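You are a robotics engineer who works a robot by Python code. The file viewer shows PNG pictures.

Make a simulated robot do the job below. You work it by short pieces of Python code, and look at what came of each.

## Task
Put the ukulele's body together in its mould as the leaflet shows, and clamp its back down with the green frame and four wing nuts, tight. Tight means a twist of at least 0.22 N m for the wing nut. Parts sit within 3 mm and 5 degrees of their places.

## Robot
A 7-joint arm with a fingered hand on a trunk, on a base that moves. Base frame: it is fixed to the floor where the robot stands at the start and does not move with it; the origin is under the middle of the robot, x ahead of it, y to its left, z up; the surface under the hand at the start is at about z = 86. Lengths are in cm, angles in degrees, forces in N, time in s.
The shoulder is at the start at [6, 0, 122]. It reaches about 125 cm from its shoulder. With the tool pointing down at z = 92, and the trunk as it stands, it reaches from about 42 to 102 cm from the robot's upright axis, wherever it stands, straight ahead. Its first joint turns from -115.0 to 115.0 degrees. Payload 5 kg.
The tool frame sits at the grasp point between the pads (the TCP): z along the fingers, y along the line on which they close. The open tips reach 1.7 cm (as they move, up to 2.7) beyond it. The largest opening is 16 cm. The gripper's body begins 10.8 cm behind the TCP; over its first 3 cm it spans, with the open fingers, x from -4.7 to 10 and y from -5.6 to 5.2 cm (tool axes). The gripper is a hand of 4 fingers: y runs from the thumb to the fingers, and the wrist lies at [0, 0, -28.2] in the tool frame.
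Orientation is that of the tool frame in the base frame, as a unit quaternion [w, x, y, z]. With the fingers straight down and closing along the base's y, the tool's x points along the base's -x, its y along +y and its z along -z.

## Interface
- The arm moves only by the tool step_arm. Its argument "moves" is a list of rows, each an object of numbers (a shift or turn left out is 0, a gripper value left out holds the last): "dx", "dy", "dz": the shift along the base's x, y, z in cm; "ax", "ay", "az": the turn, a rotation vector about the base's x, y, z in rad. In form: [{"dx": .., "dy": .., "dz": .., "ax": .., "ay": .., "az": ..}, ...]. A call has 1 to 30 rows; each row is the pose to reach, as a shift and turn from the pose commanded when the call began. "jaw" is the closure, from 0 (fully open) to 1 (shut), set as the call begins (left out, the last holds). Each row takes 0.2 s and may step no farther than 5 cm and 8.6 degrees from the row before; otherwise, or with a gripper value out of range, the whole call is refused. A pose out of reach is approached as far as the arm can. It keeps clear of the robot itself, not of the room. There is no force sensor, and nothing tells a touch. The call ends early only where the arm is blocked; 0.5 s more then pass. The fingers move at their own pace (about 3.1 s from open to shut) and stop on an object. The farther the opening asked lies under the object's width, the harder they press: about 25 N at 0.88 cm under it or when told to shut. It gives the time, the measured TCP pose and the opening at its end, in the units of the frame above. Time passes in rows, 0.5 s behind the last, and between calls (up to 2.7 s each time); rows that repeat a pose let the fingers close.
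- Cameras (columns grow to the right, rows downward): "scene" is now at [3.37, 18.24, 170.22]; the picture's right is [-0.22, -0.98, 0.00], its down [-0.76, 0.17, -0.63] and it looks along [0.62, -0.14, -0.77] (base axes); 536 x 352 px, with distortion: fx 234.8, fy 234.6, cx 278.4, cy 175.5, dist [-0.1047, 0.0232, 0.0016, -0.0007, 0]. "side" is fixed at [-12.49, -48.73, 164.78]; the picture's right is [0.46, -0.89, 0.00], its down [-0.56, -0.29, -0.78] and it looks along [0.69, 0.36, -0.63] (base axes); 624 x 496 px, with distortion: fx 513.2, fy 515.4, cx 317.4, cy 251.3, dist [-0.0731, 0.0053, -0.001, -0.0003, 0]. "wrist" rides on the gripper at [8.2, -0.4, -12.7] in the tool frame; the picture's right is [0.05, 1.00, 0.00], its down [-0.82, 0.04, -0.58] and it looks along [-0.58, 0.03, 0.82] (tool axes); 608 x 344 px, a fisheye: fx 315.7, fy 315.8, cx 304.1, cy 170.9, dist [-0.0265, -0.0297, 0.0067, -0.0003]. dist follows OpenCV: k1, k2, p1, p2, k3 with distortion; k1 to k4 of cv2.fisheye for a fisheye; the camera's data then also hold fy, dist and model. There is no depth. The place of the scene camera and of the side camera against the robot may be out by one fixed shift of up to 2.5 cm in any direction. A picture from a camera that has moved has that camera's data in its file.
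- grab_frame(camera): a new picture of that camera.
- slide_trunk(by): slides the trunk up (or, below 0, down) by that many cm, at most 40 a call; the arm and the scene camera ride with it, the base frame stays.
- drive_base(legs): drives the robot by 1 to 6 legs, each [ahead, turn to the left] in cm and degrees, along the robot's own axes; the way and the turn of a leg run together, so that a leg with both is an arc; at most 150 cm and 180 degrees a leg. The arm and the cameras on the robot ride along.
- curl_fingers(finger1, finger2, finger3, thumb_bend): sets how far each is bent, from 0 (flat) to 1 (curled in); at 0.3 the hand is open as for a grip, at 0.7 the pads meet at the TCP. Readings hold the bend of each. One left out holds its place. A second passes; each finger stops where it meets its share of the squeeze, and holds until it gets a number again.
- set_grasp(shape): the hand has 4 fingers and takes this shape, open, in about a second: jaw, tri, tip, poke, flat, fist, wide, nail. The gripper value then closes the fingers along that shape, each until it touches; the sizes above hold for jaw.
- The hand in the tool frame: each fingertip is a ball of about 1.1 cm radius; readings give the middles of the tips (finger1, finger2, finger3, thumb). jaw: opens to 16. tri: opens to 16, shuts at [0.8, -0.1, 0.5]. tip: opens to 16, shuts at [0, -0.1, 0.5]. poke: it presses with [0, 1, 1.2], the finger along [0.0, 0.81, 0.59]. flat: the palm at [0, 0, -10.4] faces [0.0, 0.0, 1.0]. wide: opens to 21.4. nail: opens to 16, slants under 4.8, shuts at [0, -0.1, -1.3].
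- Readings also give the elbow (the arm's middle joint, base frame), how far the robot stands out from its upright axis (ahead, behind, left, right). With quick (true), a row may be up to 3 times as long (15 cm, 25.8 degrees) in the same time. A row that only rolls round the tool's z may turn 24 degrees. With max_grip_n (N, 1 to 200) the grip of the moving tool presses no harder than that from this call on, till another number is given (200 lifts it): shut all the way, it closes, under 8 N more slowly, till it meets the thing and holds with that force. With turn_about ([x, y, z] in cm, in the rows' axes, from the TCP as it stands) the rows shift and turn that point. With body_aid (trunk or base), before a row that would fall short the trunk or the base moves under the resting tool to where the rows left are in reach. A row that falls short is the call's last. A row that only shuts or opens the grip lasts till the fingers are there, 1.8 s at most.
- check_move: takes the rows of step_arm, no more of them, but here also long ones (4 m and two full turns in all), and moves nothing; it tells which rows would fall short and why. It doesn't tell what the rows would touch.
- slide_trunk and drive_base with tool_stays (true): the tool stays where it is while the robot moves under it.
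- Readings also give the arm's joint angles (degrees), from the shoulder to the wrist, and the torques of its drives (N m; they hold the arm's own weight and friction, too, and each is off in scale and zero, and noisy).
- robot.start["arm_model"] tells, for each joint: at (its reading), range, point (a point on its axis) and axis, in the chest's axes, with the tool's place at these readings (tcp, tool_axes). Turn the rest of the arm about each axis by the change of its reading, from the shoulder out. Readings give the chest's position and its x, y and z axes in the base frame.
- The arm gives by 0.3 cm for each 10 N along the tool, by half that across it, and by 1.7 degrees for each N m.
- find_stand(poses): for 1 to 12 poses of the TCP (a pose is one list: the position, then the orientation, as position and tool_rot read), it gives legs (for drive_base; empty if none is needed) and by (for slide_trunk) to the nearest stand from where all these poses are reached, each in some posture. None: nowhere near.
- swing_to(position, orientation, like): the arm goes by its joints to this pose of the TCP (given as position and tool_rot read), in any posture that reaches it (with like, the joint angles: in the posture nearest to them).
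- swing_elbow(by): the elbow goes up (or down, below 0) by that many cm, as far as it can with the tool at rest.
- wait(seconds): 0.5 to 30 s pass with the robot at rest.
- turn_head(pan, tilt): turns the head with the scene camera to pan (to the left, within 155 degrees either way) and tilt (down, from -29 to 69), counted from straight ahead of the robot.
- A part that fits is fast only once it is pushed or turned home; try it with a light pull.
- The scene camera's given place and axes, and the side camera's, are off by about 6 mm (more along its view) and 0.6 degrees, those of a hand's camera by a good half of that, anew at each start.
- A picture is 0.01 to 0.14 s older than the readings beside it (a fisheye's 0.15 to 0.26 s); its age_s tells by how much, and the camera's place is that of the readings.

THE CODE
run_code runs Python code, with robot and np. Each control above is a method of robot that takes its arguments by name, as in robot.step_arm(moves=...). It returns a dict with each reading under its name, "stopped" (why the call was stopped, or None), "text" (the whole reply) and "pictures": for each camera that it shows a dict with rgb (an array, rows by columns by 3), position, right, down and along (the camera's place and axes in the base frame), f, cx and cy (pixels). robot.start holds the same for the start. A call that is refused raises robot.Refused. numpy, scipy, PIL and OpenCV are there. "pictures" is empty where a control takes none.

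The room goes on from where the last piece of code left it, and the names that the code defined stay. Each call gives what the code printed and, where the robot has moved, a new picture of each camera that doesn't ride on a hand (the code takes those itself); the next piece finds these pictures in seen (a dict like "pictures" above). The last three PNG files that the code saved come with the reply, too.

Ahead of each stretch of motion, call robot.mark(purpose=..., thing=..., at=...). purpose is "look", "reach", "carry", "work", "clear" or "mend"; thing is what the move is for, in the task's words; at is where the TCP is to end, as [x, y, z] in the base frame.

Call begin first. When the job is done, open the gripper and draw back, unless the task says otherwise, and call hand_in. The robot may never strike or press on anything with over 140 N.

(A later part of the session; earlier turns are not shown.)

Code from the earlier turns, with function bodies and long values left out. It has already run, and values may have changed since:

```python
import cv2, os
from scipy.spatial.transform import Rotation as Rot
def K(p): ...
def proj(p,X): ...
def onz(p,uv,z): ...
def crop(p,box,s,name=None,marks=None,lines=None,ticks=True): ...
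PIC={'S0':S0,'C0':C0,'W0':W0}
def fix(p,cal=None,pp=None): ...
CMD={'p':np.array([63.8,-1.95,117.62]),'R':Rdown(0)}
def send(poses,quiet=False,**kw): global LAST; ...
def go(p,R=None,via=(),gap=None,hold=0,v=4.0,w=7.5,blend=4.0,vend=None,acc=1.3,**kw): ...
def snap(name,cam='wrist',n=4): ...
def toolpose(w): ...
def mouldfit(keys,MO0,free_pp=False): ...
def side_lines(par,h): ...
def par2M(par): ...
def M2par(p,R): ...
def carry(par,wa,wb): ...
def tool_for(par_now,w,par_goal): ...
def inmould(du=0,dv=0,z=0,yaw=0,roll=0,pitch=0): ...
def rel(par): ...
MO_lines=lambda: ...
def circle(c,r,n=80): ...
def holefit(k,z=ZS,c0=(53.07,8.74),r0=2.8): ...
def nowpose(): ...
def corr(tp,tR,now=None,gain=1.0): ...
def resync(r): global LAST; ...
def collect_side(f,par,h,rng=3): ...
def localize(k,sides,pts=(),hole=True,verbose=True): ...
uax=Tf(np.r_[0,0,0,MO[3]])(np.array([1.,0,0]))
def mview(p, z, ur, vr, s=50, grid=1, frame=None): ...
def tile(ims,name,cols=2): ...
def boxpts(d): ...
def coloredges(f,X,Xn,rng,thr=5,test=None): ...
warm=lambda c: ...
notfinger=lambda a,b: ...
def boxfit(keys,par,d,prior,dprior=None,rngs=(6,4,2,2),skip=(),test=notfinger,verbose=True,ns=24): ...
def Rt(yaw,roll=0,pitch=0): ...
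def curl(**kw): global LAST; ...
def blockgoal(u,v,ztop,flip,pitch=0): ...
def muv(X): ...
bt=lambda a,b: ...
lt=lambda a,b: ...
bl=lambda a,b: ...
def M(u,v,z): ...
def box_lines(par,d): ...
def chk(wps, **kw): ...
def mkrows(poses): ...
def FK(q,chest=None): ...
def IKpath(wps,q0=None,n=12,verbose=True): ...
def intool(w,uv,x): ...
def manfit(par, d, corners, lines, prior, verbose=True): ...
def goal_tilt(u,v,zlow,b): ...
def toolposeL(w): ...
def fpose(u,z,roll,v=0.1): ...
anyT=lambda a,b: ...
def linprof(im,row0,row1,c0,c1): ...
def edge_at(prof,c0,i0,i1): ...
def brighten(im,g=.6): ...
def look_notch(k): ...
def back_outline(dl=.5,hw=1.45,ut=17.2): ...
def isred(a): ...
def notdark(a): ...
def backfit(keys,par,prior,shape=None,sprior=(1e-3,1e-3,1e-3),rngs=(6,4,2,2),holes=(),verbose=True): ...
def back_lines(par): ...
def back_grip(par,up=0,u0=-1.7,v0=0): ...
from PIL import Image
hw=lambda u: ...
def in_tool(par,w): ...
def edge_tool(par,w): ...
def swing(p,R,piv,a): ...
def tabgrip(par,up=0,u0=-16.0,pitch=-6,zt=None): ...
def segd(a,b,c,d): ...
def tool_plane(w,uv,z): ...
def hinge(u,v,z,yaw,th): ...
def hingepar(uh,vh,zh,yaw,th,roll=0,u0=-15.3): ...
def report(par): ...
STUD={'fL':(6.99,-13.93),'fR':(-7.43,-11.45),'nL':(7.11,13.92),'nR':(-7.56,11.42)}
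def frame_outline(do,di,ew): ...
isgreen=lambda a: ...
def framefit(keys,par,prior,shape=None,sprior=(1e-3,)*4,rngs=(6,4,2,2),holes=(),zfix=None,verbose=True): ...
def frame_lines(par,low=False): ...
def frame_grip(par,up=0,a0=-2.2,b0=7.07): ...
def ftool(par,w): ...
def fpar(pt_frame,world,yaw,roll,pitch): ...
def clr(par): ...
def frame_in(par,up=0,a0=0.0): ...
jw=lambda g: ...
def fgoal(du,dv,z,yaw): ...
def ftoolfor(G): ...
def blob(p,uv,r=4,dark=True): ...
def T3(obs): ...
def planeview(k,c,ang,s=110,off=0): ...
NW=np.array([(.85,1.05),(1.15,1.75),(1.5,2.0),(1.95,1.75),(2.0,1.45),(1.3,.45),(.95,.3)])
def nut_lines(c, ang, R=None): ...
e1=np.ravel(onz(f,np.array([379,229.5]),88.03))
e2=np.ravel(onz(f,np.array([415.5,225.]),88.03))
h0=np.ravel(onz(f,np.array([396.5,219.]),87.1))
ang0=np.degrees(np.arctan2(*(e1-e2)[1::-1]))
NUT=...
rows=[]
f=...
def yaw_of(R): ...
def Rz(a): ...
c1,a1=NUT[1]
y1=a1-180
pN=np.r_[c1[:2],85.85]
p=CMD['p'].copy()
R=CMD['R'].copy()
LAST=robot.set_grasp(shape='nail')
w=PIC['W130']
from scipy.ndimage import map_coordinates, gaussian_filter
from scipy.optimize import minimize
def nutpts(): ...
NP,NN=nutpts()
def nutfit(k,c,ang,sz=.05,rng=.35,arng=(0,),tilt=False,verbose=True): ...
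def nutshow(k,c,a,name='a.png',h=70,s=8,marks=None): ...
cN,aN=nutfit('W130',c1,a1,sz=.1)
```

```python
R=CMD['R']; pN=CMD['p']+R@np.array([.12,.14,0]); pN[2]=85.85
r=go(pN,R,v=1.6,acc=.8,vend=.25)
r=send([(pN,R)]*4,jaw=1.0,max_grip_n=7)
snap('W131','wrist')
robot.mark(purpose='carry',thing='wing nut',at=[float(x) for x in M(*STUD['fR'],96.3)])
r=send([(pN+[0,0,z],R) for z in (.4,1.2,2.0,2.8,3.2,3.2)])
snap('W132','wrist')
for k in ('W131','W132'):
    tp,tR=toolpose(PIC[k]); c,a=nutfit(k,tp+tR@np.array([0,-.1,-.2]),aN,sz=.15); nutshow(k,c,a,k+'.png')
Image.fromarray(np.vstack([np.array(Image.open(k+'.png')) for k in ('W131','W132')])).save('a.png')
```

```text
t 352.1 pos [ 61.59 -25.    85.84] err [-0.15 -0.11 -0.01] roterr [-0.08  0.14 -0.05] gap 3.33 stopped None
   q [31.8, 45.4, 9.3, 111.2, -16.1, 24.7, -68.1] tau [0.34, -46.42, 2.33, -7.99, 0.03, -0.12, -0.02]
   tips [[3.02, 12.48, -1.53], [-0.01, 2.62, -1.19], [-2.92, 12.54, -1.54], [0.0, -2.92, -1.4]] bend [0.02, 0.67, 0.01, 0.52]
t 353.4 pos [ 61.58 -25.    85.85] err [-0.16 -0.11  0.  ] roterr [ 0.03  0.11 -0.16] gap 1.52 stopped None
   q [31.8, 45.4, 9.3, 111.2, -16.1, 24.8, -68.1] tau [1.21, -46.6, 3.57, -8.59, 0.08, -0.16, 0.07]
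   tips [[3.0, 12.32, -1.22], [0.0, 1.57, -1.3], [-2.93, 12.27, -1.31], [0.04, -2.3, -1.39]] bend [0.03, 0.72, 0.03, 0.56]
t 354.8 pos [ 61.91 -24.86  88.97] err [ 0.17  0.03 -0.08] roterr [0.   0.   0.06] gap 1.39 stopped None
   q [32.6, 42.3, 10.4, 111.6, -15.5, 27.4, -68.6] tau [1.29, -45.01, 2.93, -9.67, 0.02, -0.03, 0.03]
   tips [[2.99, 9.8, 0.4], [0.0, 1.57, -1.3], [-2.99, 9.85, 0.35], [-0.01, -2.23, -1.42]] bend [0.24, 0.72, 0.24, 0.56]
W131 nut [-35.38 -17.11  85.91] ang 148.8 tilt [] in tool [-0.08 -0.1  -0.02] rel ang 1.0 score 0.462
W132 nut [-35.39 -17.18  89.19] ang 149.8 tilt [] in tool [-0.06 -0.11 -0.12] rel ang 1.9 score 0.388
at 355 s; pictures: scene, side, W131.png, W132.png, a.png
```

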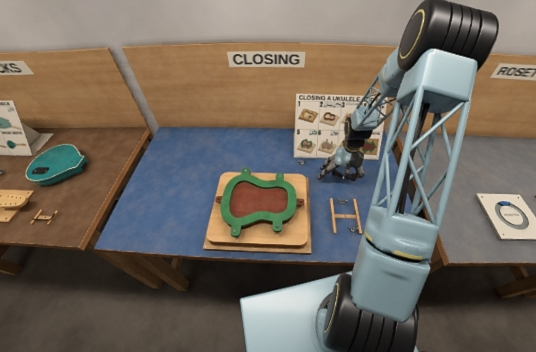

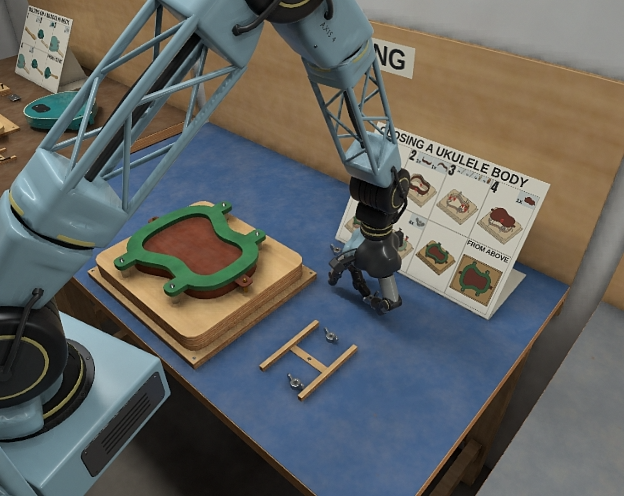

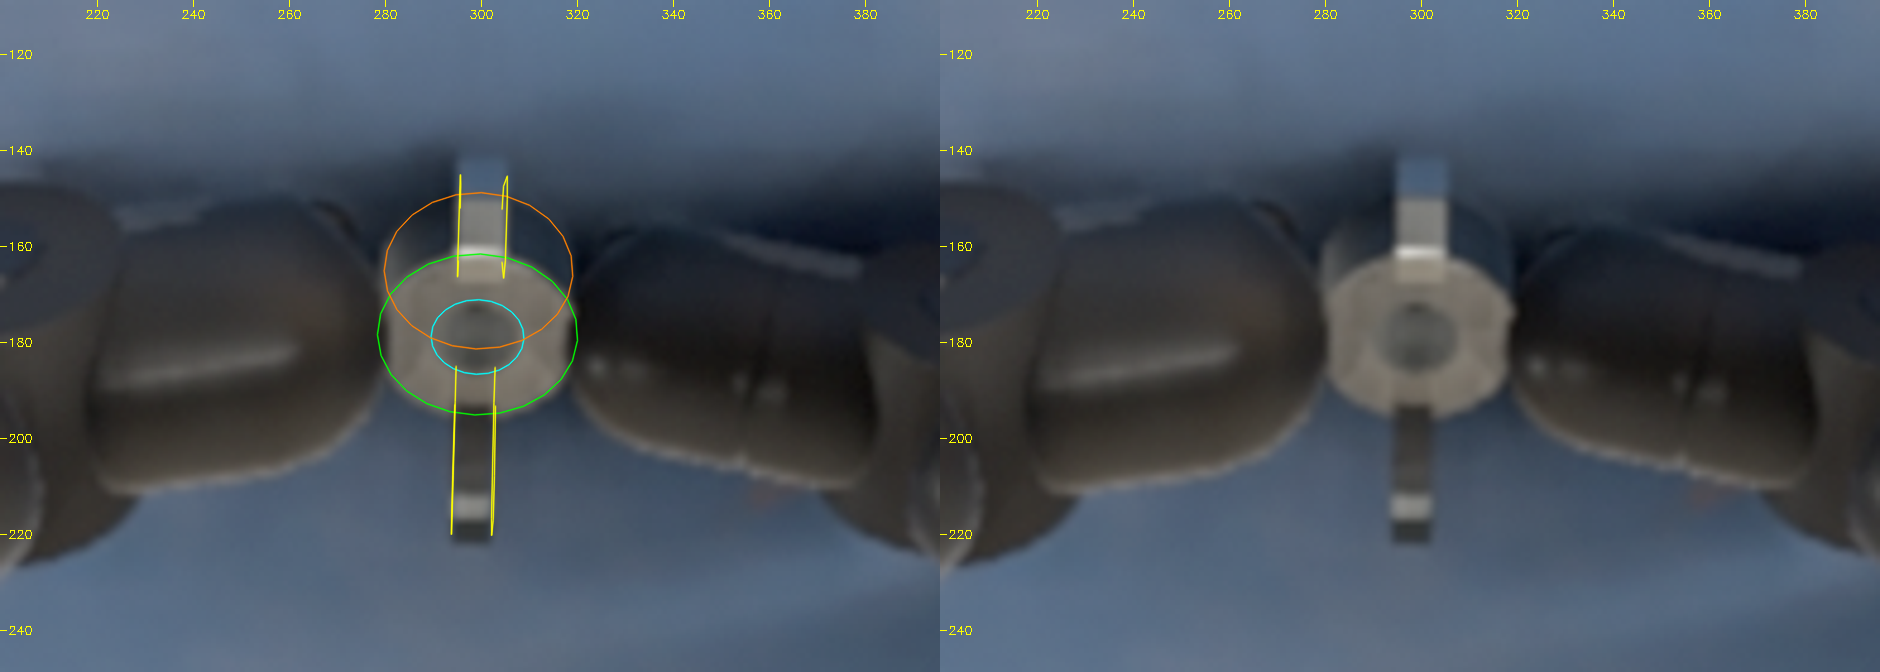

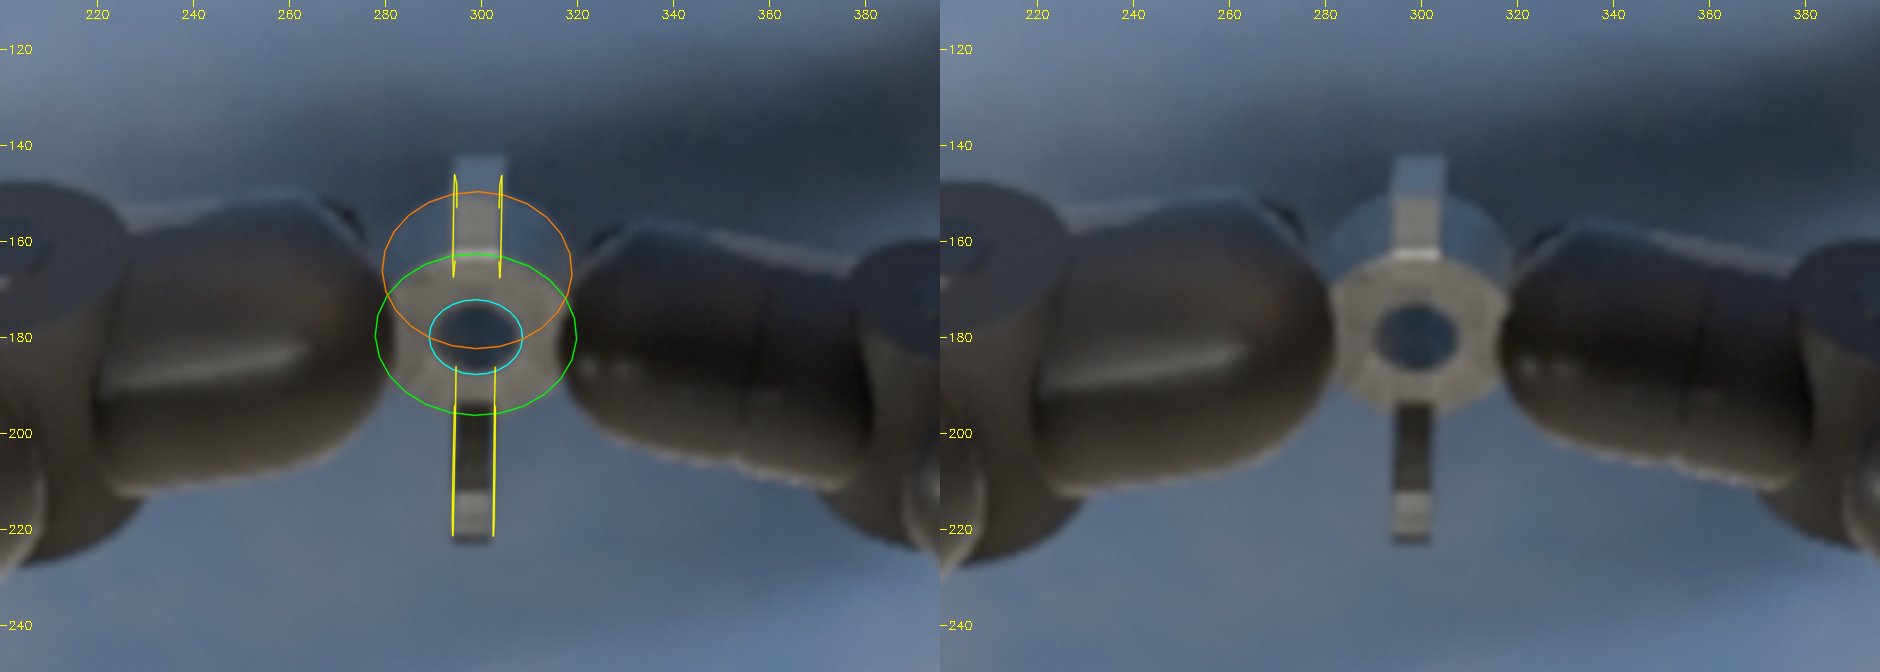

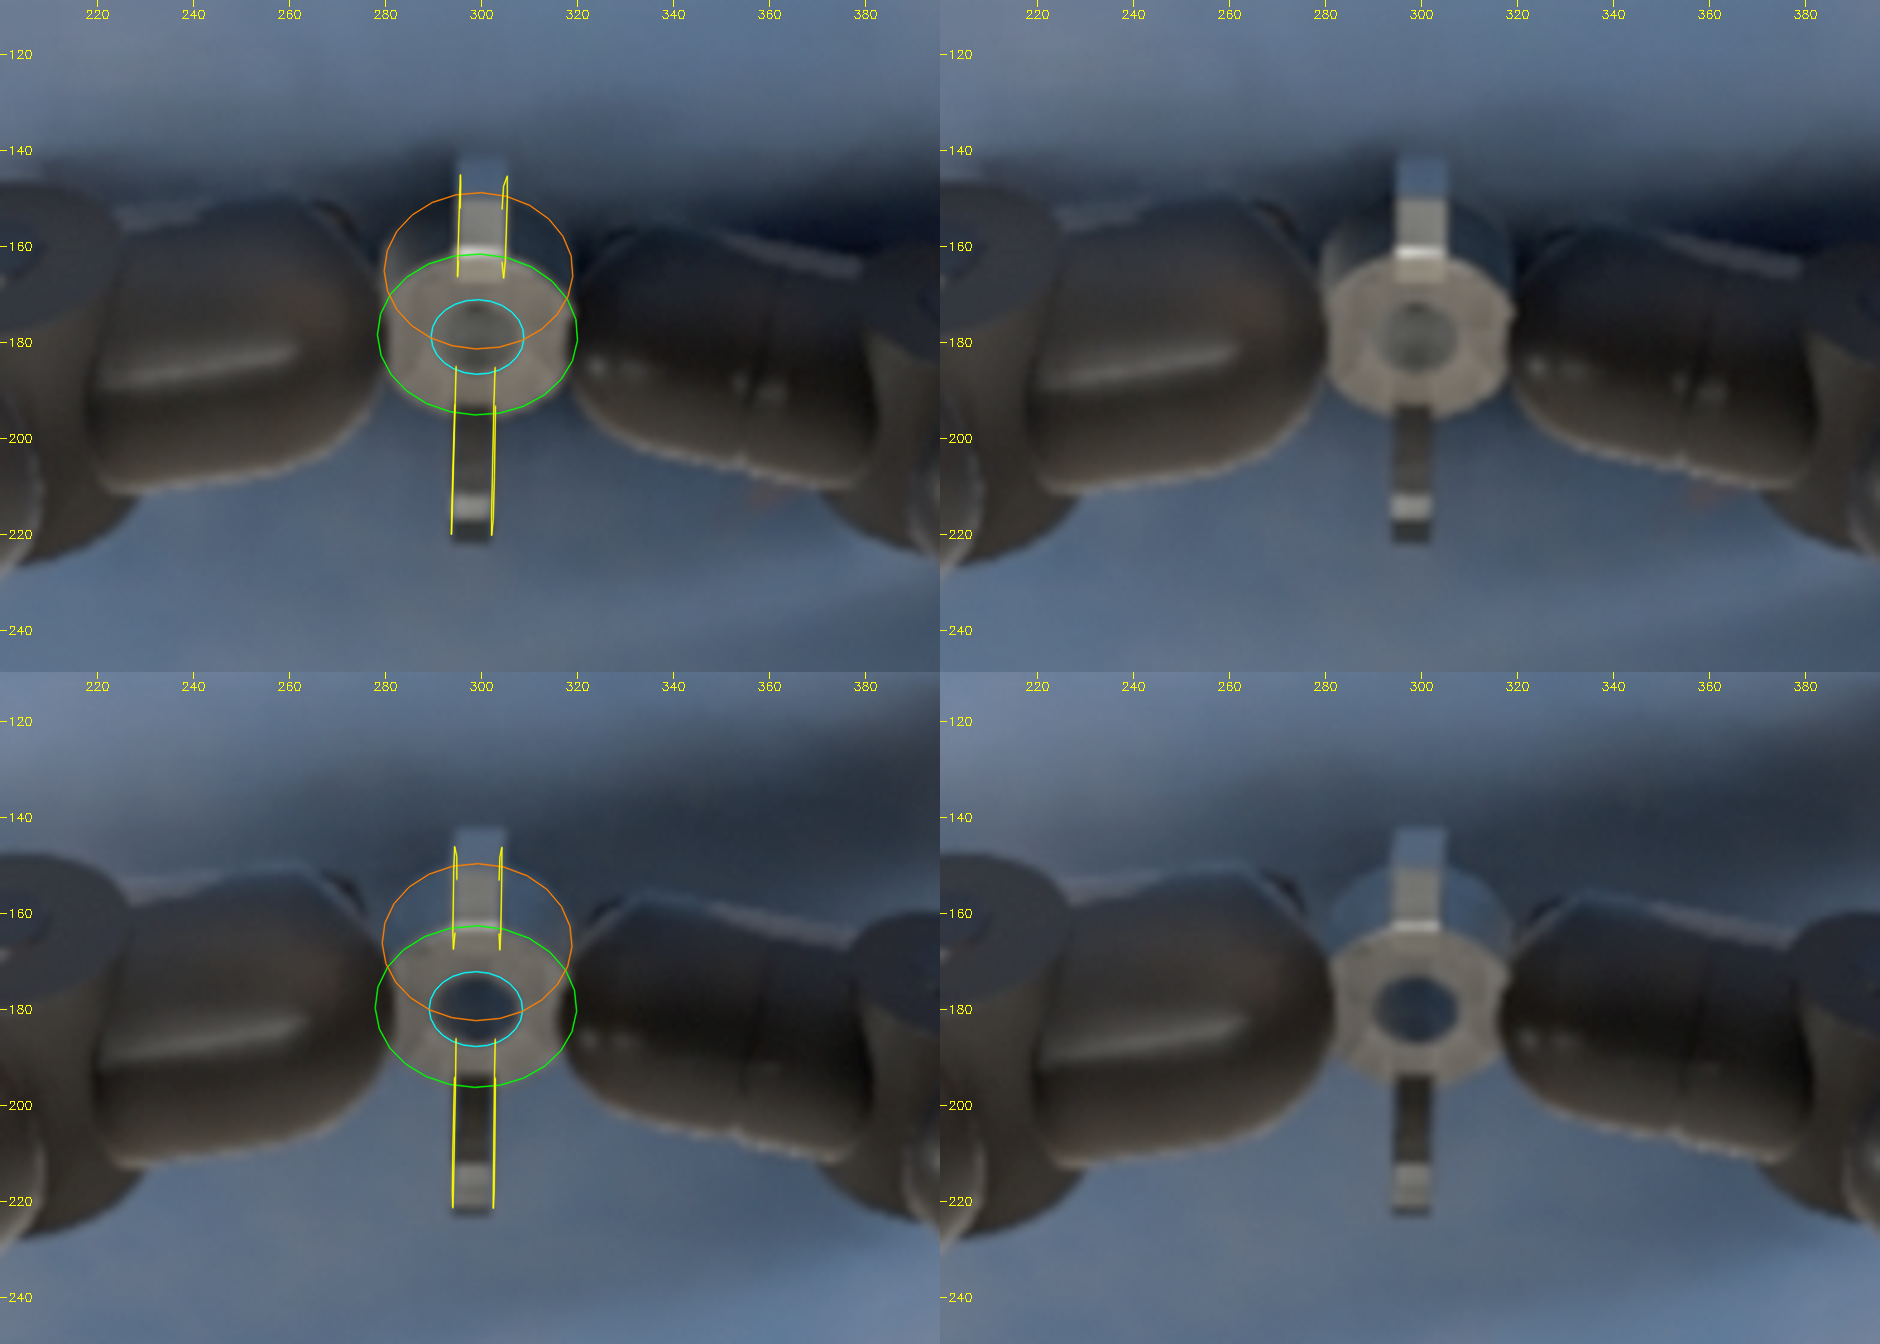

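```python
NT=np.array([-.06,-.11,-.12])
def nutpose(X,yaw,NT=NT):
    R=Rt(yaw); return X-R@NT,R
S=M(*STUD['fR'],96.53)
pS,RS=nutpose(S+[0,0,3.4],-40)
r=go(pS,RS,via=[(CMD['p']+[0,0,8]+2*uax,CMD['R']),(M(-22,-14,102),Rt(-37)),(pS+[0,0,1.5]-2*uax,RS)],v=3.5,blend=3,acc=1.0,vend=.6,hold=2,gap=.9)
snap('W133','wrist'); snap('S133','side')
w=PIC['W133']
FR=fgoal(.05,-.05,95.68,.1)
F14,_=framefit(['W133'],FR,[.5,.5,.3,1,.3,.3],rngs=(6,4,3,2,2))
crop(dict(fix(w),rgb=brighten(w['rgb'],.8)),(0,0,608,344),3,'a.png',lines=frame_lines(F14),marks=[M(*s,96.53) for s in STUD.values()])
crop(dict(fix(w),rgb=brighten(w['rgb'],.8)),(250,90,350,230),8,'b.png',marks=[M(*s,96.53) for s in STUD.values()])
```

```text
t 358.3 pos [63.36  3.65 99.79] err [-0.14  0.08 -0.02] roterr [-0.15 -0.07  0.38] gap 1.39 stopped None
   q [7.1, 29.7, 12.7, 116.8, -11.2, 34.6, -36.7] tau [0.67, -39.77, 2.63, -11.86, 0.07, -0.27, 0.03]
   tips [[2.99, 9.8, 0.4], [0.0, 1.57, -1.3], [-2.99, 9.85, 0.35], [-0.01, -2.23, -1.42]] bend [0.24, 0.72, 0.24, 0.56]
[ 0.13 -0.06  4.04 -0.27  0.12  0.11] [0.93 2.33 1.73 1.16] [('W133', 118, 0.55)]
at 358 s; pictures: scene, side, a.png, b.png
```

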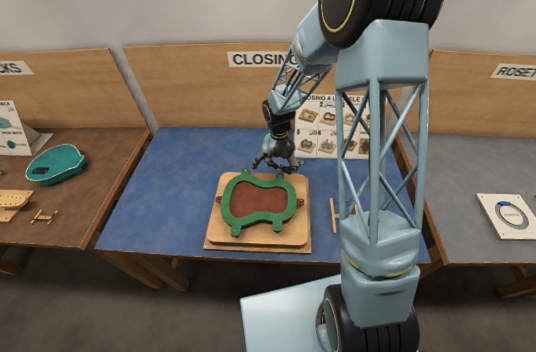

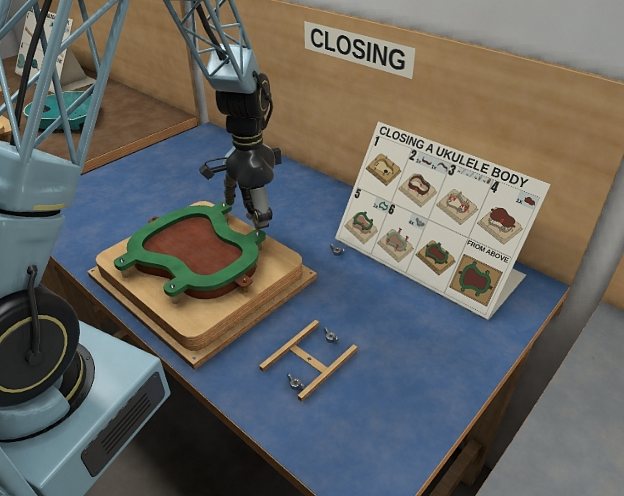

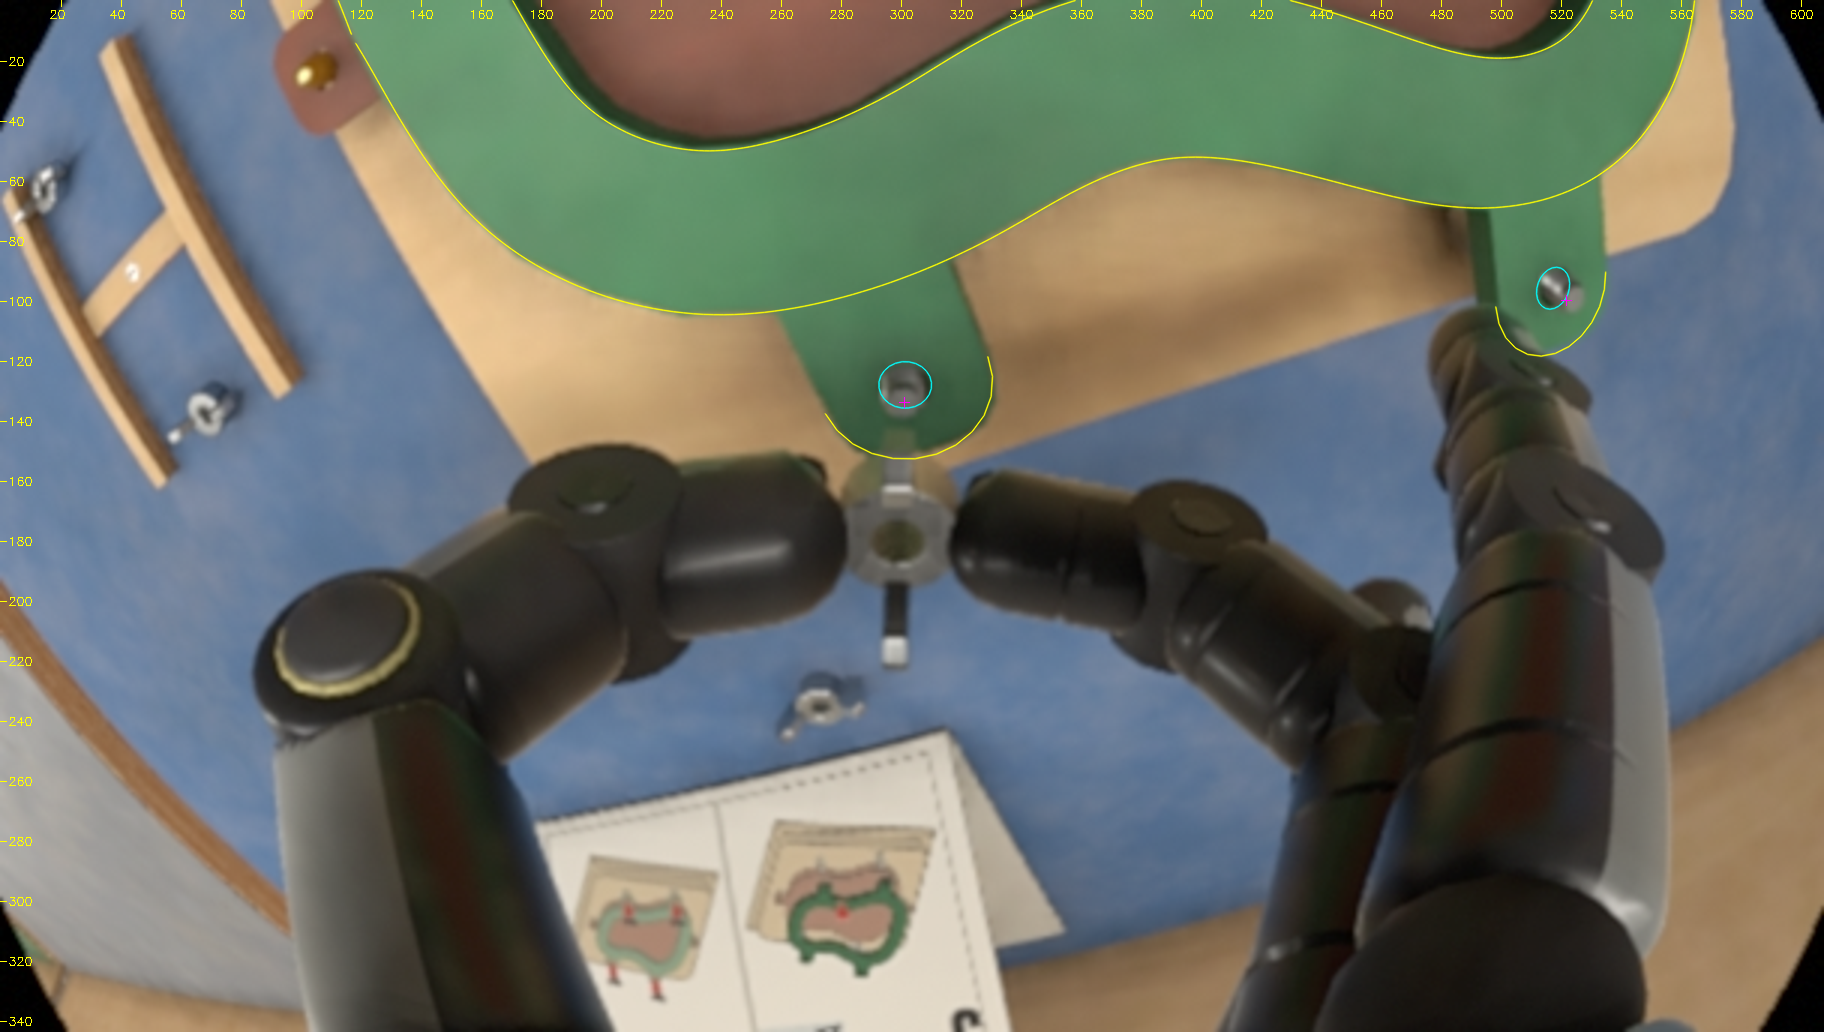

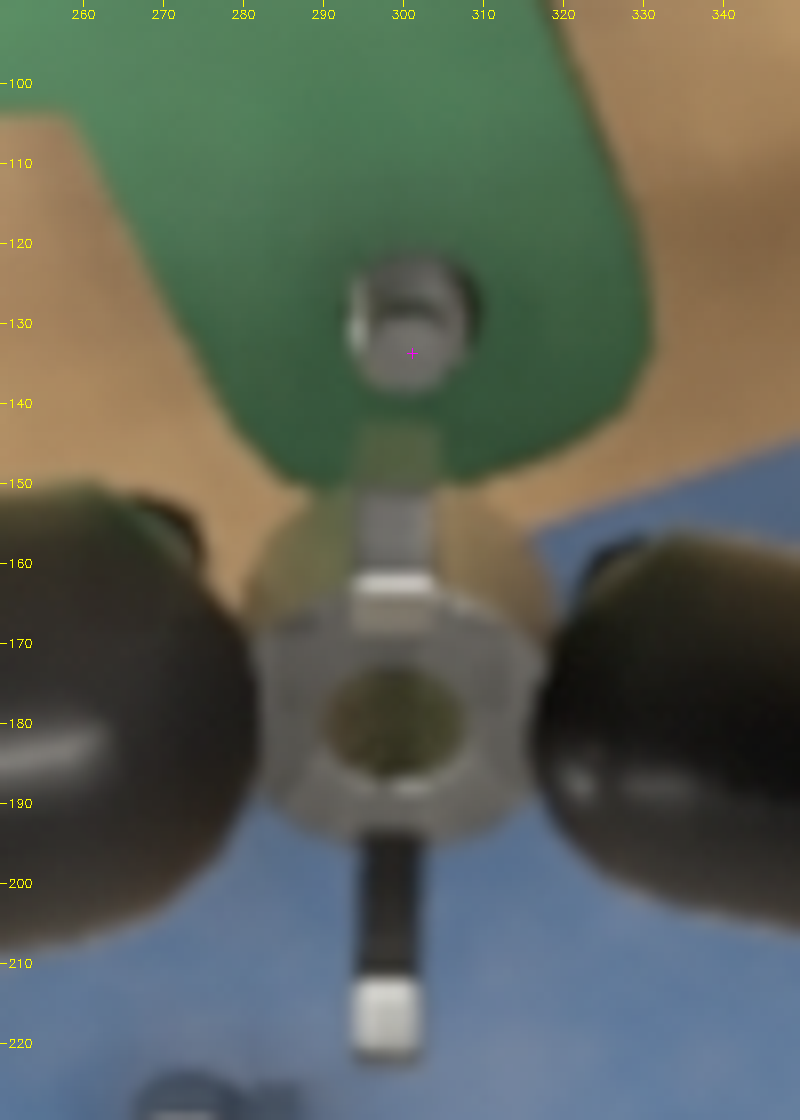

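```python
import inspect
print(CMD)
print({k:(v if k not in('pictures','text') else None) for k,v in LAST.items()})
print(LAST['text'])
print(STUD)
snap('W134','wrist'); snap('S134','scene'); snap('D134','side')
from PIL import Image
Image.fromarray(PIC['W134']['rgb']).resize((1216,688),Image.LANCZOS).save('w.png')
Image.fromarray(PIC['S134']['rgb']).resize((1608,1056),Image.LANCZOS).save('s.png')
Image.fromarray(PIC['D134']['rgb']).resize((1248,992),Image.LANCZOS).save('d.png')
```

```text
{'p': array([63.5 ,  3.57, 99.81]), 'R': array([[-0.77,  0.64,  0.  ],
       [ 0.64,  0.77,  0.  ],
       [ 0.  ,  0.  , -1.  ]])}
{'stopped': None, 'text': None, 't': 358.3, 'position': [63.36, 3.65, 99.79], 'tool_rot': [0.001, 0.339, 0.941, -0.001], 'finger_gap': 1.39, 'shape': 'nail', 'bend': [0.24, 0.72, 0.24, 0.56], 'fingertips': [[2.99, 9.8, 0.4], [0.0, 1.57, -1.3], [-2.99, 9.85, 0.35], [-0.01, -2.23, -1.42]], 'joint angles': [7.1, 29.7, 12.7, 116.8, -11.2, 34.6, -36.7], 'joint torques': [0.67, -39.77, 2.63, -11.86, 0.07, -0.27, 0.03], 'elbow': [34.44, -2.47, 163.63], "joints allow a turn about the tool's z of": [270.0, -180.0], 'trunk travel left (down, up)': [-57.5, 41.5], 'robot x, y, heading': [0.16, -0.38, 0.4], 'stands out': [73.7, 31.0, 35.0, 35.0], 'chest position': [0.17, -0.13, 122.2], 'chest axes': [[1.0, 0.0052, 0.0], [-0.0052, 1.0, 0.0], [0.0, 0.0, 1.0]], 'head pan, tilt': [-12.6, 50.7], 'pictures': None}
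t: 358.3
position: [63.36, 3.65, 99.79]
tool_rot: [0.001, 0.339, 0.941, -0.001]
finger_gap: 1.39
shape: nail
bend: [0.24, 0.72, 0.24, 0.56]
fingertips: [[2.99, 9.8, 0.4], [0.0, 1.57, -1.3], [-2.99, 9.85, 0.35], [-0.01, -2.23, -1.42]]
joint angles: [7.1, 29.7, 12.7, 116.8, -11.2, 34.6, -36.7]
joint torques: [0.67, -39.77, 2.63, -11.86, 0.07, -0.27, 0.03]
elbow: [34.44, -2.47, 163.63]
joints allow a turn about the tool's z of: [270.0, -180.0]
trunk travel left (down, up): [-57.5, 41.5]
robot x, y, heading: [0.16, -0.38, 0.4]
stands out: [73.7, 31.0, 35.0, 35.0]
chest position: [0.17, -0.13, 122.2]
chest axes: [[1.0, 0.0052, 0.0], [-0.0052, 1.0, 0.0], [0.0, 0.0, 1.0]]
head pan, tilt: [-12.6, 50.7]
{'fL': (6.99, -13.93), 'fR': (-7.43, -11.45), 'nL': (7.11, 13.92), 'nR': (-7.56, 11.42)}
at 358 s; pictures: w.png, s.png, d.png
```

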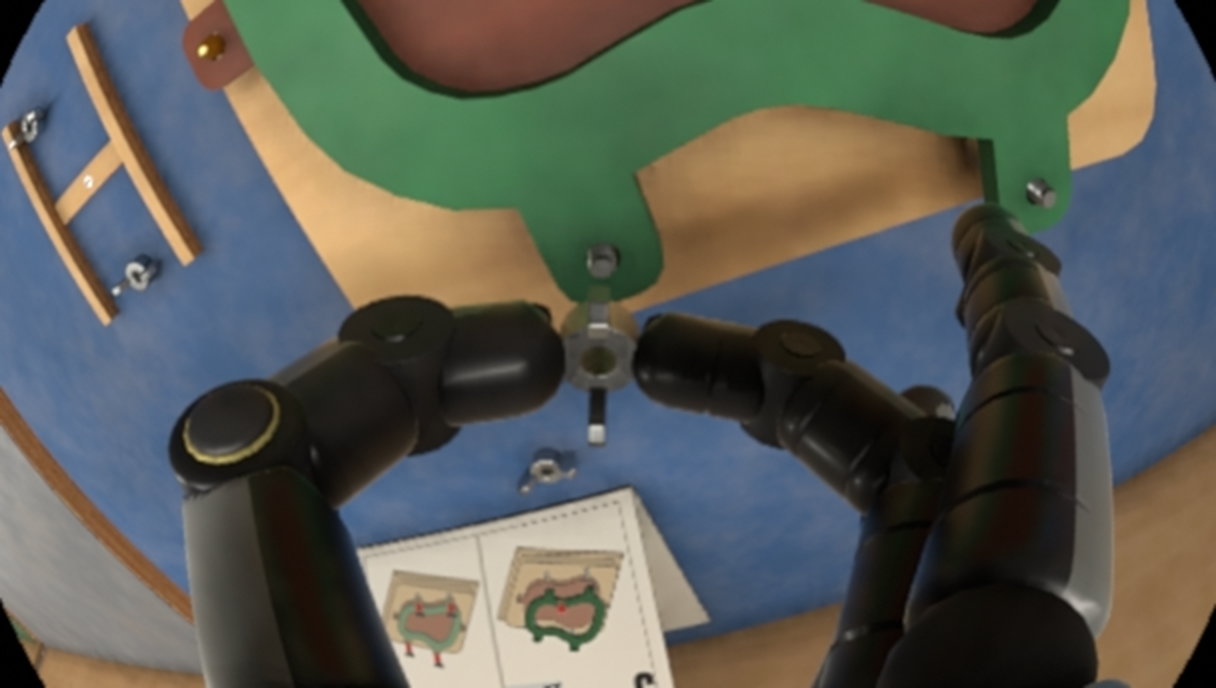

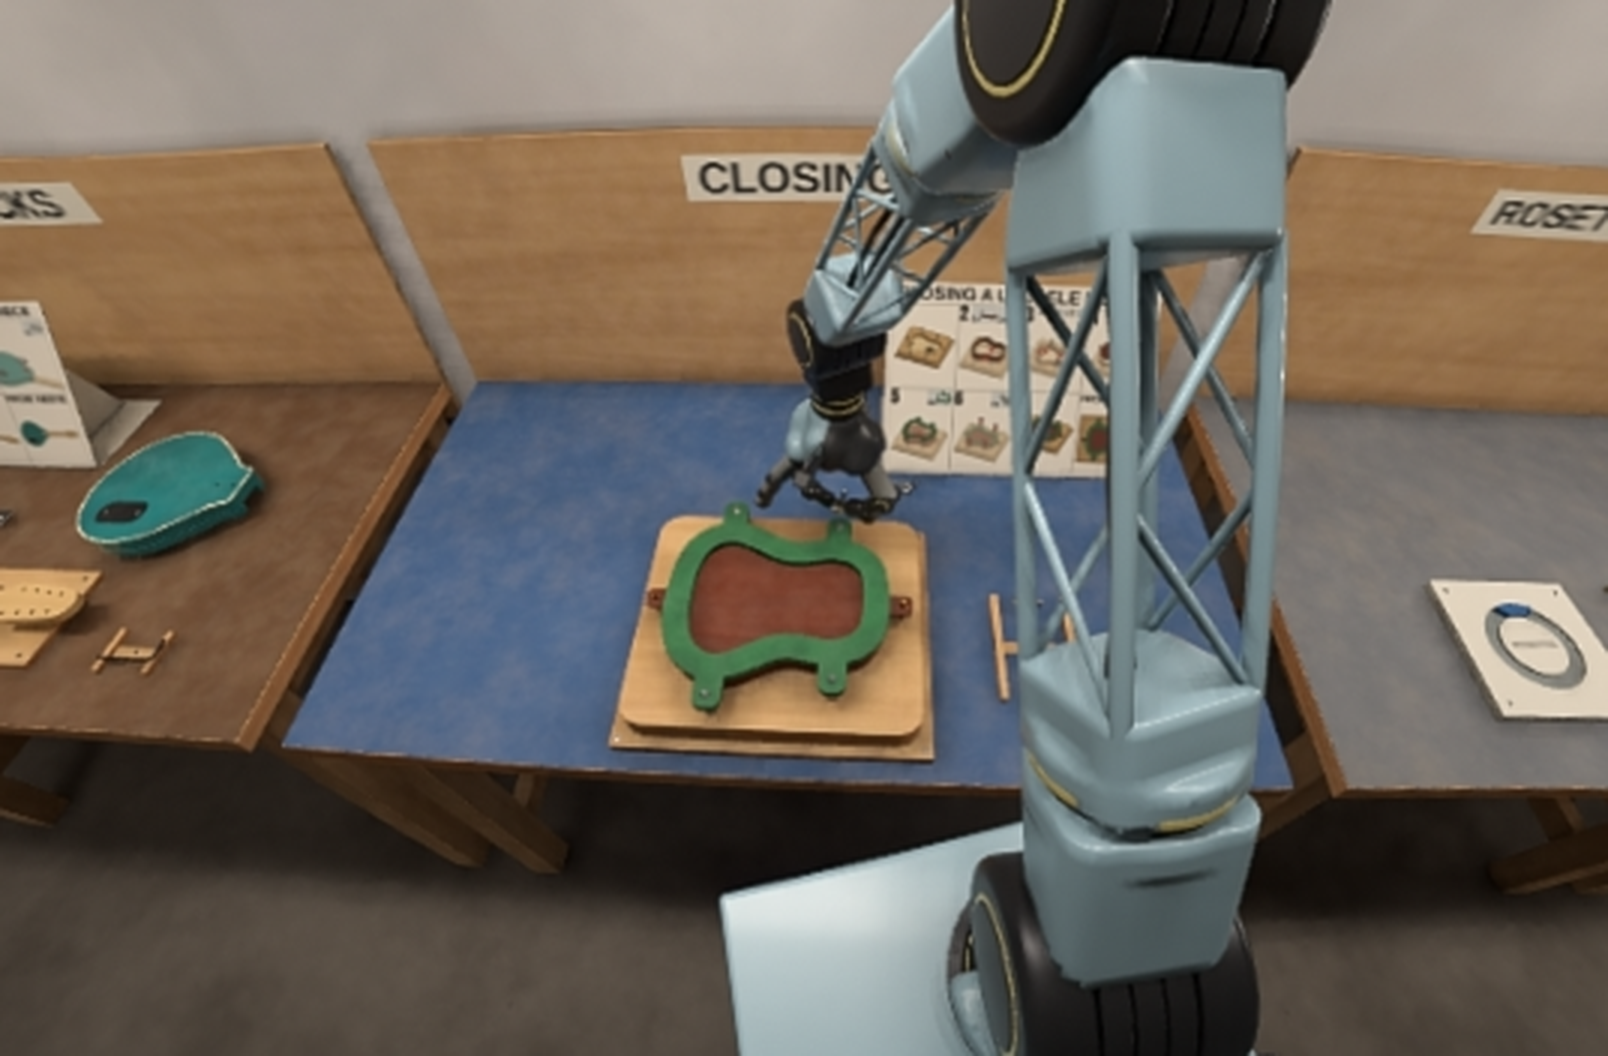

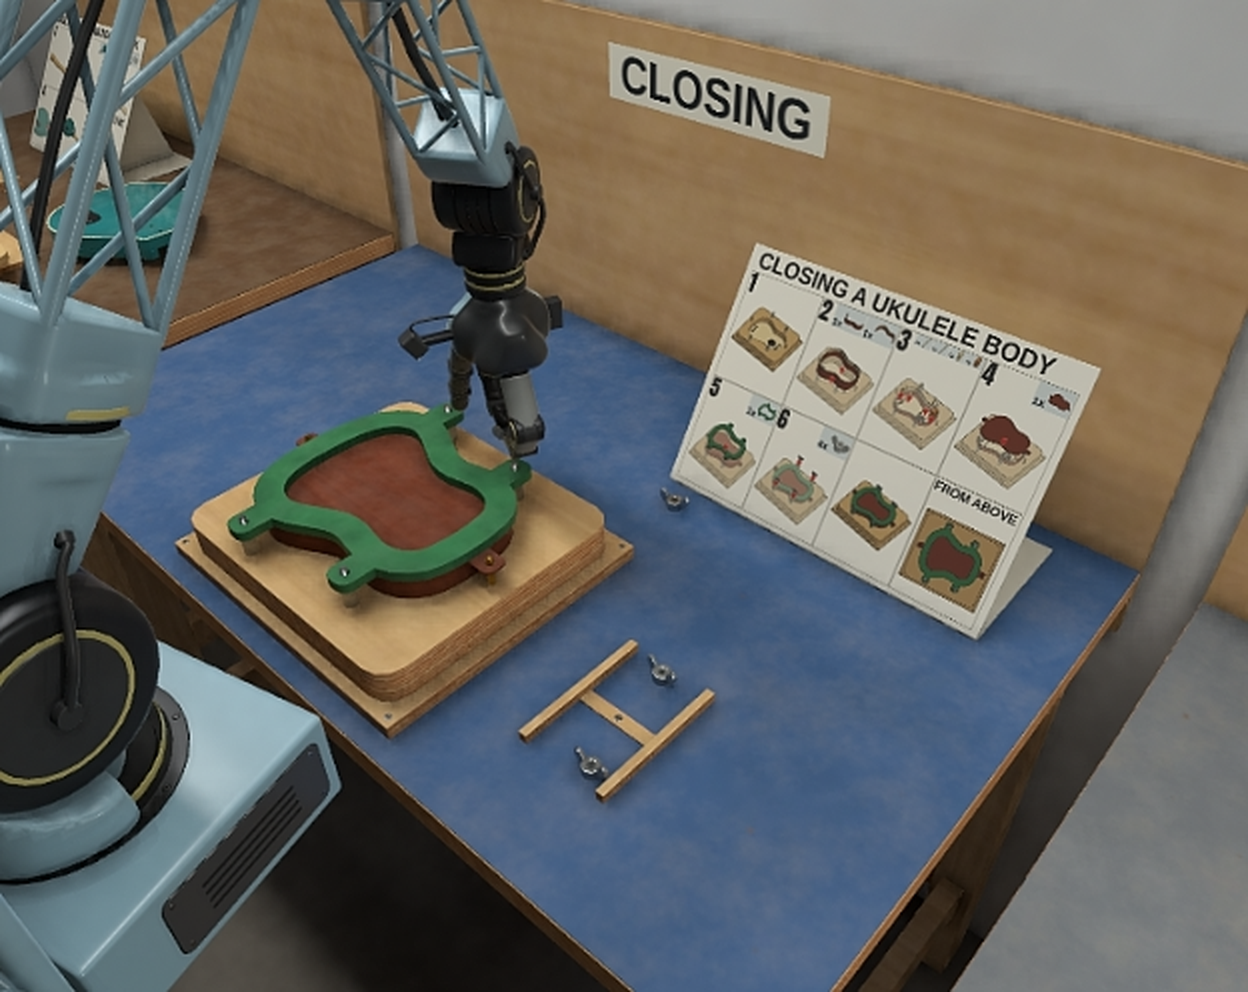

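```python
w=PIC['W134']
crop(w,(260,100,340,230),9,'a.png')
crop(w,(490,70,550,125),14,'b.png')
S=M(*STUD['fR'],96.53)
print(S, proj(w,S), nutpose(S,-40))
print(LAST['text'][:10]); print(robot.start.keys())
```

```text
[63.47  3.44 96.53] [302.34 129.5 ] (array([63.5 ,  3.57, 96.41]), array([[-0.77,  0.64,  0.  ],
       [ 0.64,  0.77,  0.  ],
       [ 0.  ,  0.  , -1.  ]]))
t: 358.3
p
dict_keys(['stopped', 'text', 't', 'position', 'tool_rot', 'finger_gap', 'shape', 'bend', 'fingertips', 'joint angles', 'joint torques', 'elbow', 'trunk travel left (down, up)', 'robot x, y, heading', 'stands out', 'chest position', 'chest axes', 'head pan, tilt', 'pictures', 'arm_model'])
at 358 s; pictures: a.png, b.png
```

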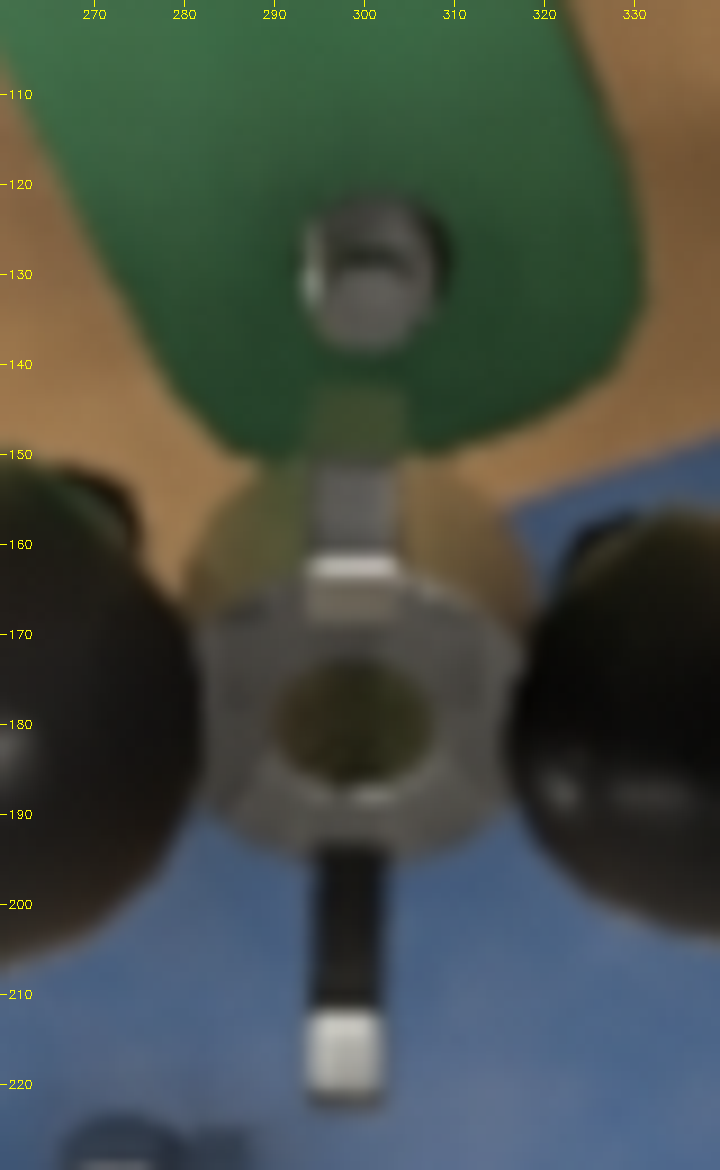

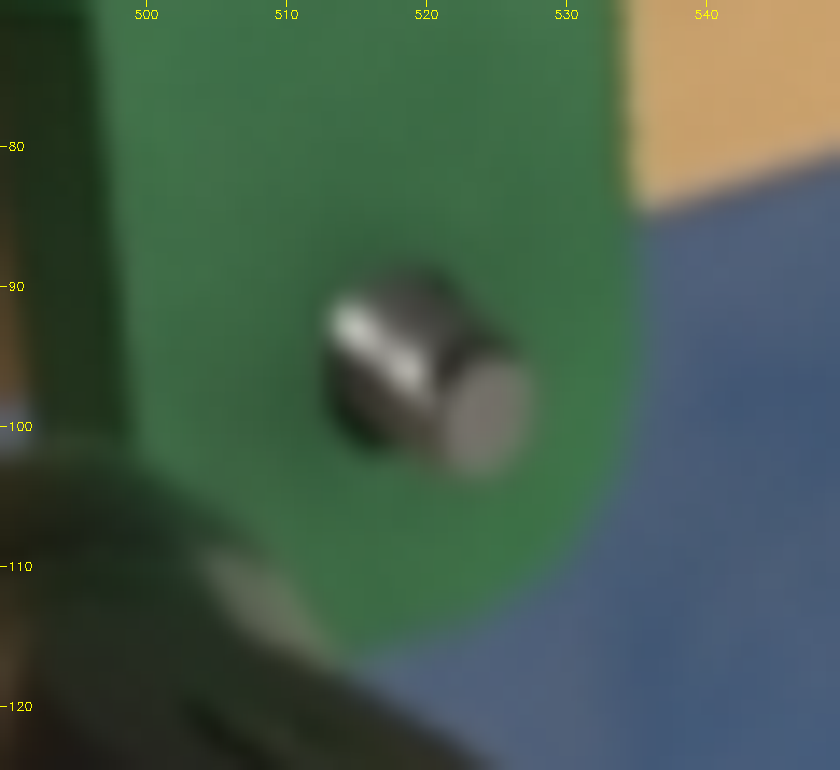

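```python
def rd(r,tag=''):
    print(tag,'t',r['t'],'pos',r['position'],'cmd',np.round(CMD['p'],2),'yaw %.1f'%yaw_of(CMD['R']),'gap',r['finger_gap'],'q7',r['joint angles'][6],'tq',r['joint torques'],r['stopped'])
robot.mark(purpose='carry',thing='wing nut',at=[63.47,3.54,96.1])
Rn=Rt(-40)
zs=[99.0,98.0,97.2,96.8,96.5,96.3,96.15,96.15]
r=send([(np.array([63.47,3.54,z]),Rn) for z in zs])
rd(LAST)
w=snap('W135','wrist')
crop(PIC['W135'],(250,110,350,240),8,'a.png')
nutfit('W135',S+[0,0,-.25],140)
```

```text
t 360.0 pos [63.4   3.51 96.24] err [-0.07 -0.03  0.09] roterr [-0.15 -0.07  0.38] gap 1.49 stopped None
   q [6.1, 32.9, 11.5, 117.3, -12.4, 30.9, -35.6] tau [0.39, -37.53, 2.49, -10.12, 0.1, -0.51, 0.07]
   tips [[2.99, 9.8, 0.4], [0.0, 1.55, -1.33], [-2.99, 9.85, 0.35], [-0.01, -2.23, -1.42]] bend [0.24, 0.73, 0.24, 0.56]
 t 360.0 pos [63.4, 3.51, 96.24] cmd [63.47  3.54 96.15] yaw -40.0 gap 1.49 q7 -35.6 tq [0.39, -37.53, 2.49, -10.12, 0.1, -0.51, 0.07] None
W135 nut [ -7.56 -11.54  96.28] ang 142.6 tilt [] in tool [-0.23 -0.12  0.02] rel ang 2.4 score 0.44
at 360 s; pictures: scene, side, a.png
```

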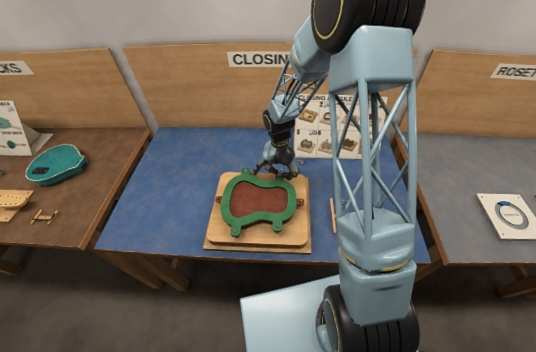

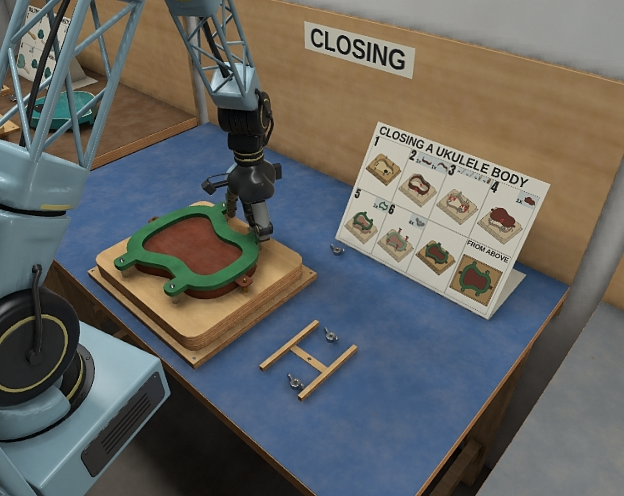

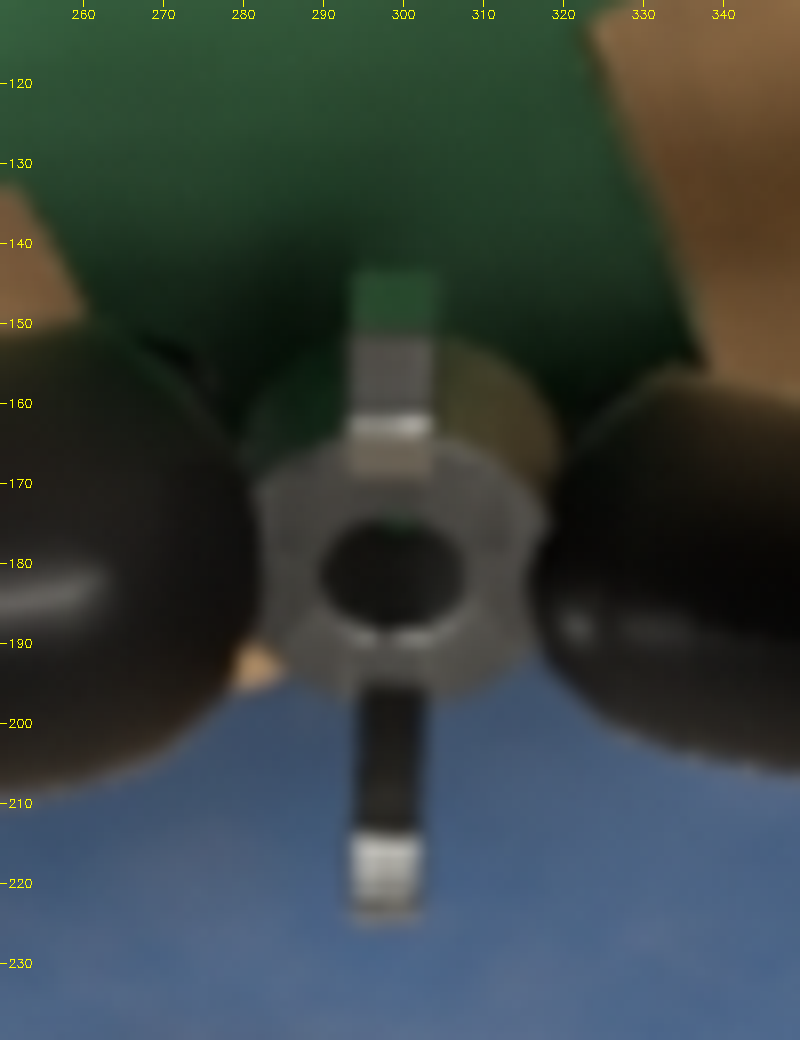

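```python
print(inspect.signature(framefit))
w=PIC['W134']; p,R=toolpose(w)
c0=p+R@NT
r1=nutfit('W134',c0,140,sz=.3,tilt=True)
r2=nutfit('W135',S+[0,0,-.2],140,sz=.3,tilt=True)
print(r1,r2)
print(FR)
try:
    print(framefit(['W135'],FR,[.5,.5,.5,1,1,1]))
except Exception as e: print(e)
a=crop(PIC['W134'],(270,135,330,230),10); b=crop(PIC['W135'],(270,135,330,230),10)
tile([a,b],'a.png')
Image.fromarray(PIC['W135']['rgb']).resize((1216,688),Image.LANCZOS).save('w.png')
```

```text
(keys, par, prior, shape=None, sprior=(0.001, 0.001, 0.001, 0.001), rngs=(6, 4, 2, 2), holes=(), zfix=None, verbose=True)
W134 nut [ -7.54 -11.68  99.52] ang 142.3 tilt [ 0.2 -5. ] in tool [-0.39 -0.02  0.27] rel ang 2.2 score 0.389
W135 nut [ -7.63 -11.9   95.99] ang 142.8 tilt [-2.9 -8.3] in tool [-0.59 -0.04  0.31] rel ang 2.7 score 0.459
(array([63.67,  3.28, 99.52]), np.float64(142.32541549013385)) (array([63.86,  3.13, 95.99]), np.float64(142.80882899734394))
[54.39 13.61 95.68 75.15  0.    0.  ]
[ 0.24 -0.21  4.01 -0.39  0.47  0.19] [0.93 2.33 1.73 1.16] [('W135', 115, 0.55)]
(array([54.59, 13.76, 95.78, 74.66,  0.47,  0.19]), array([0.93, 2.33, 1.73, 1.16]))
at 360 s; pictures: a.png, w.png
```

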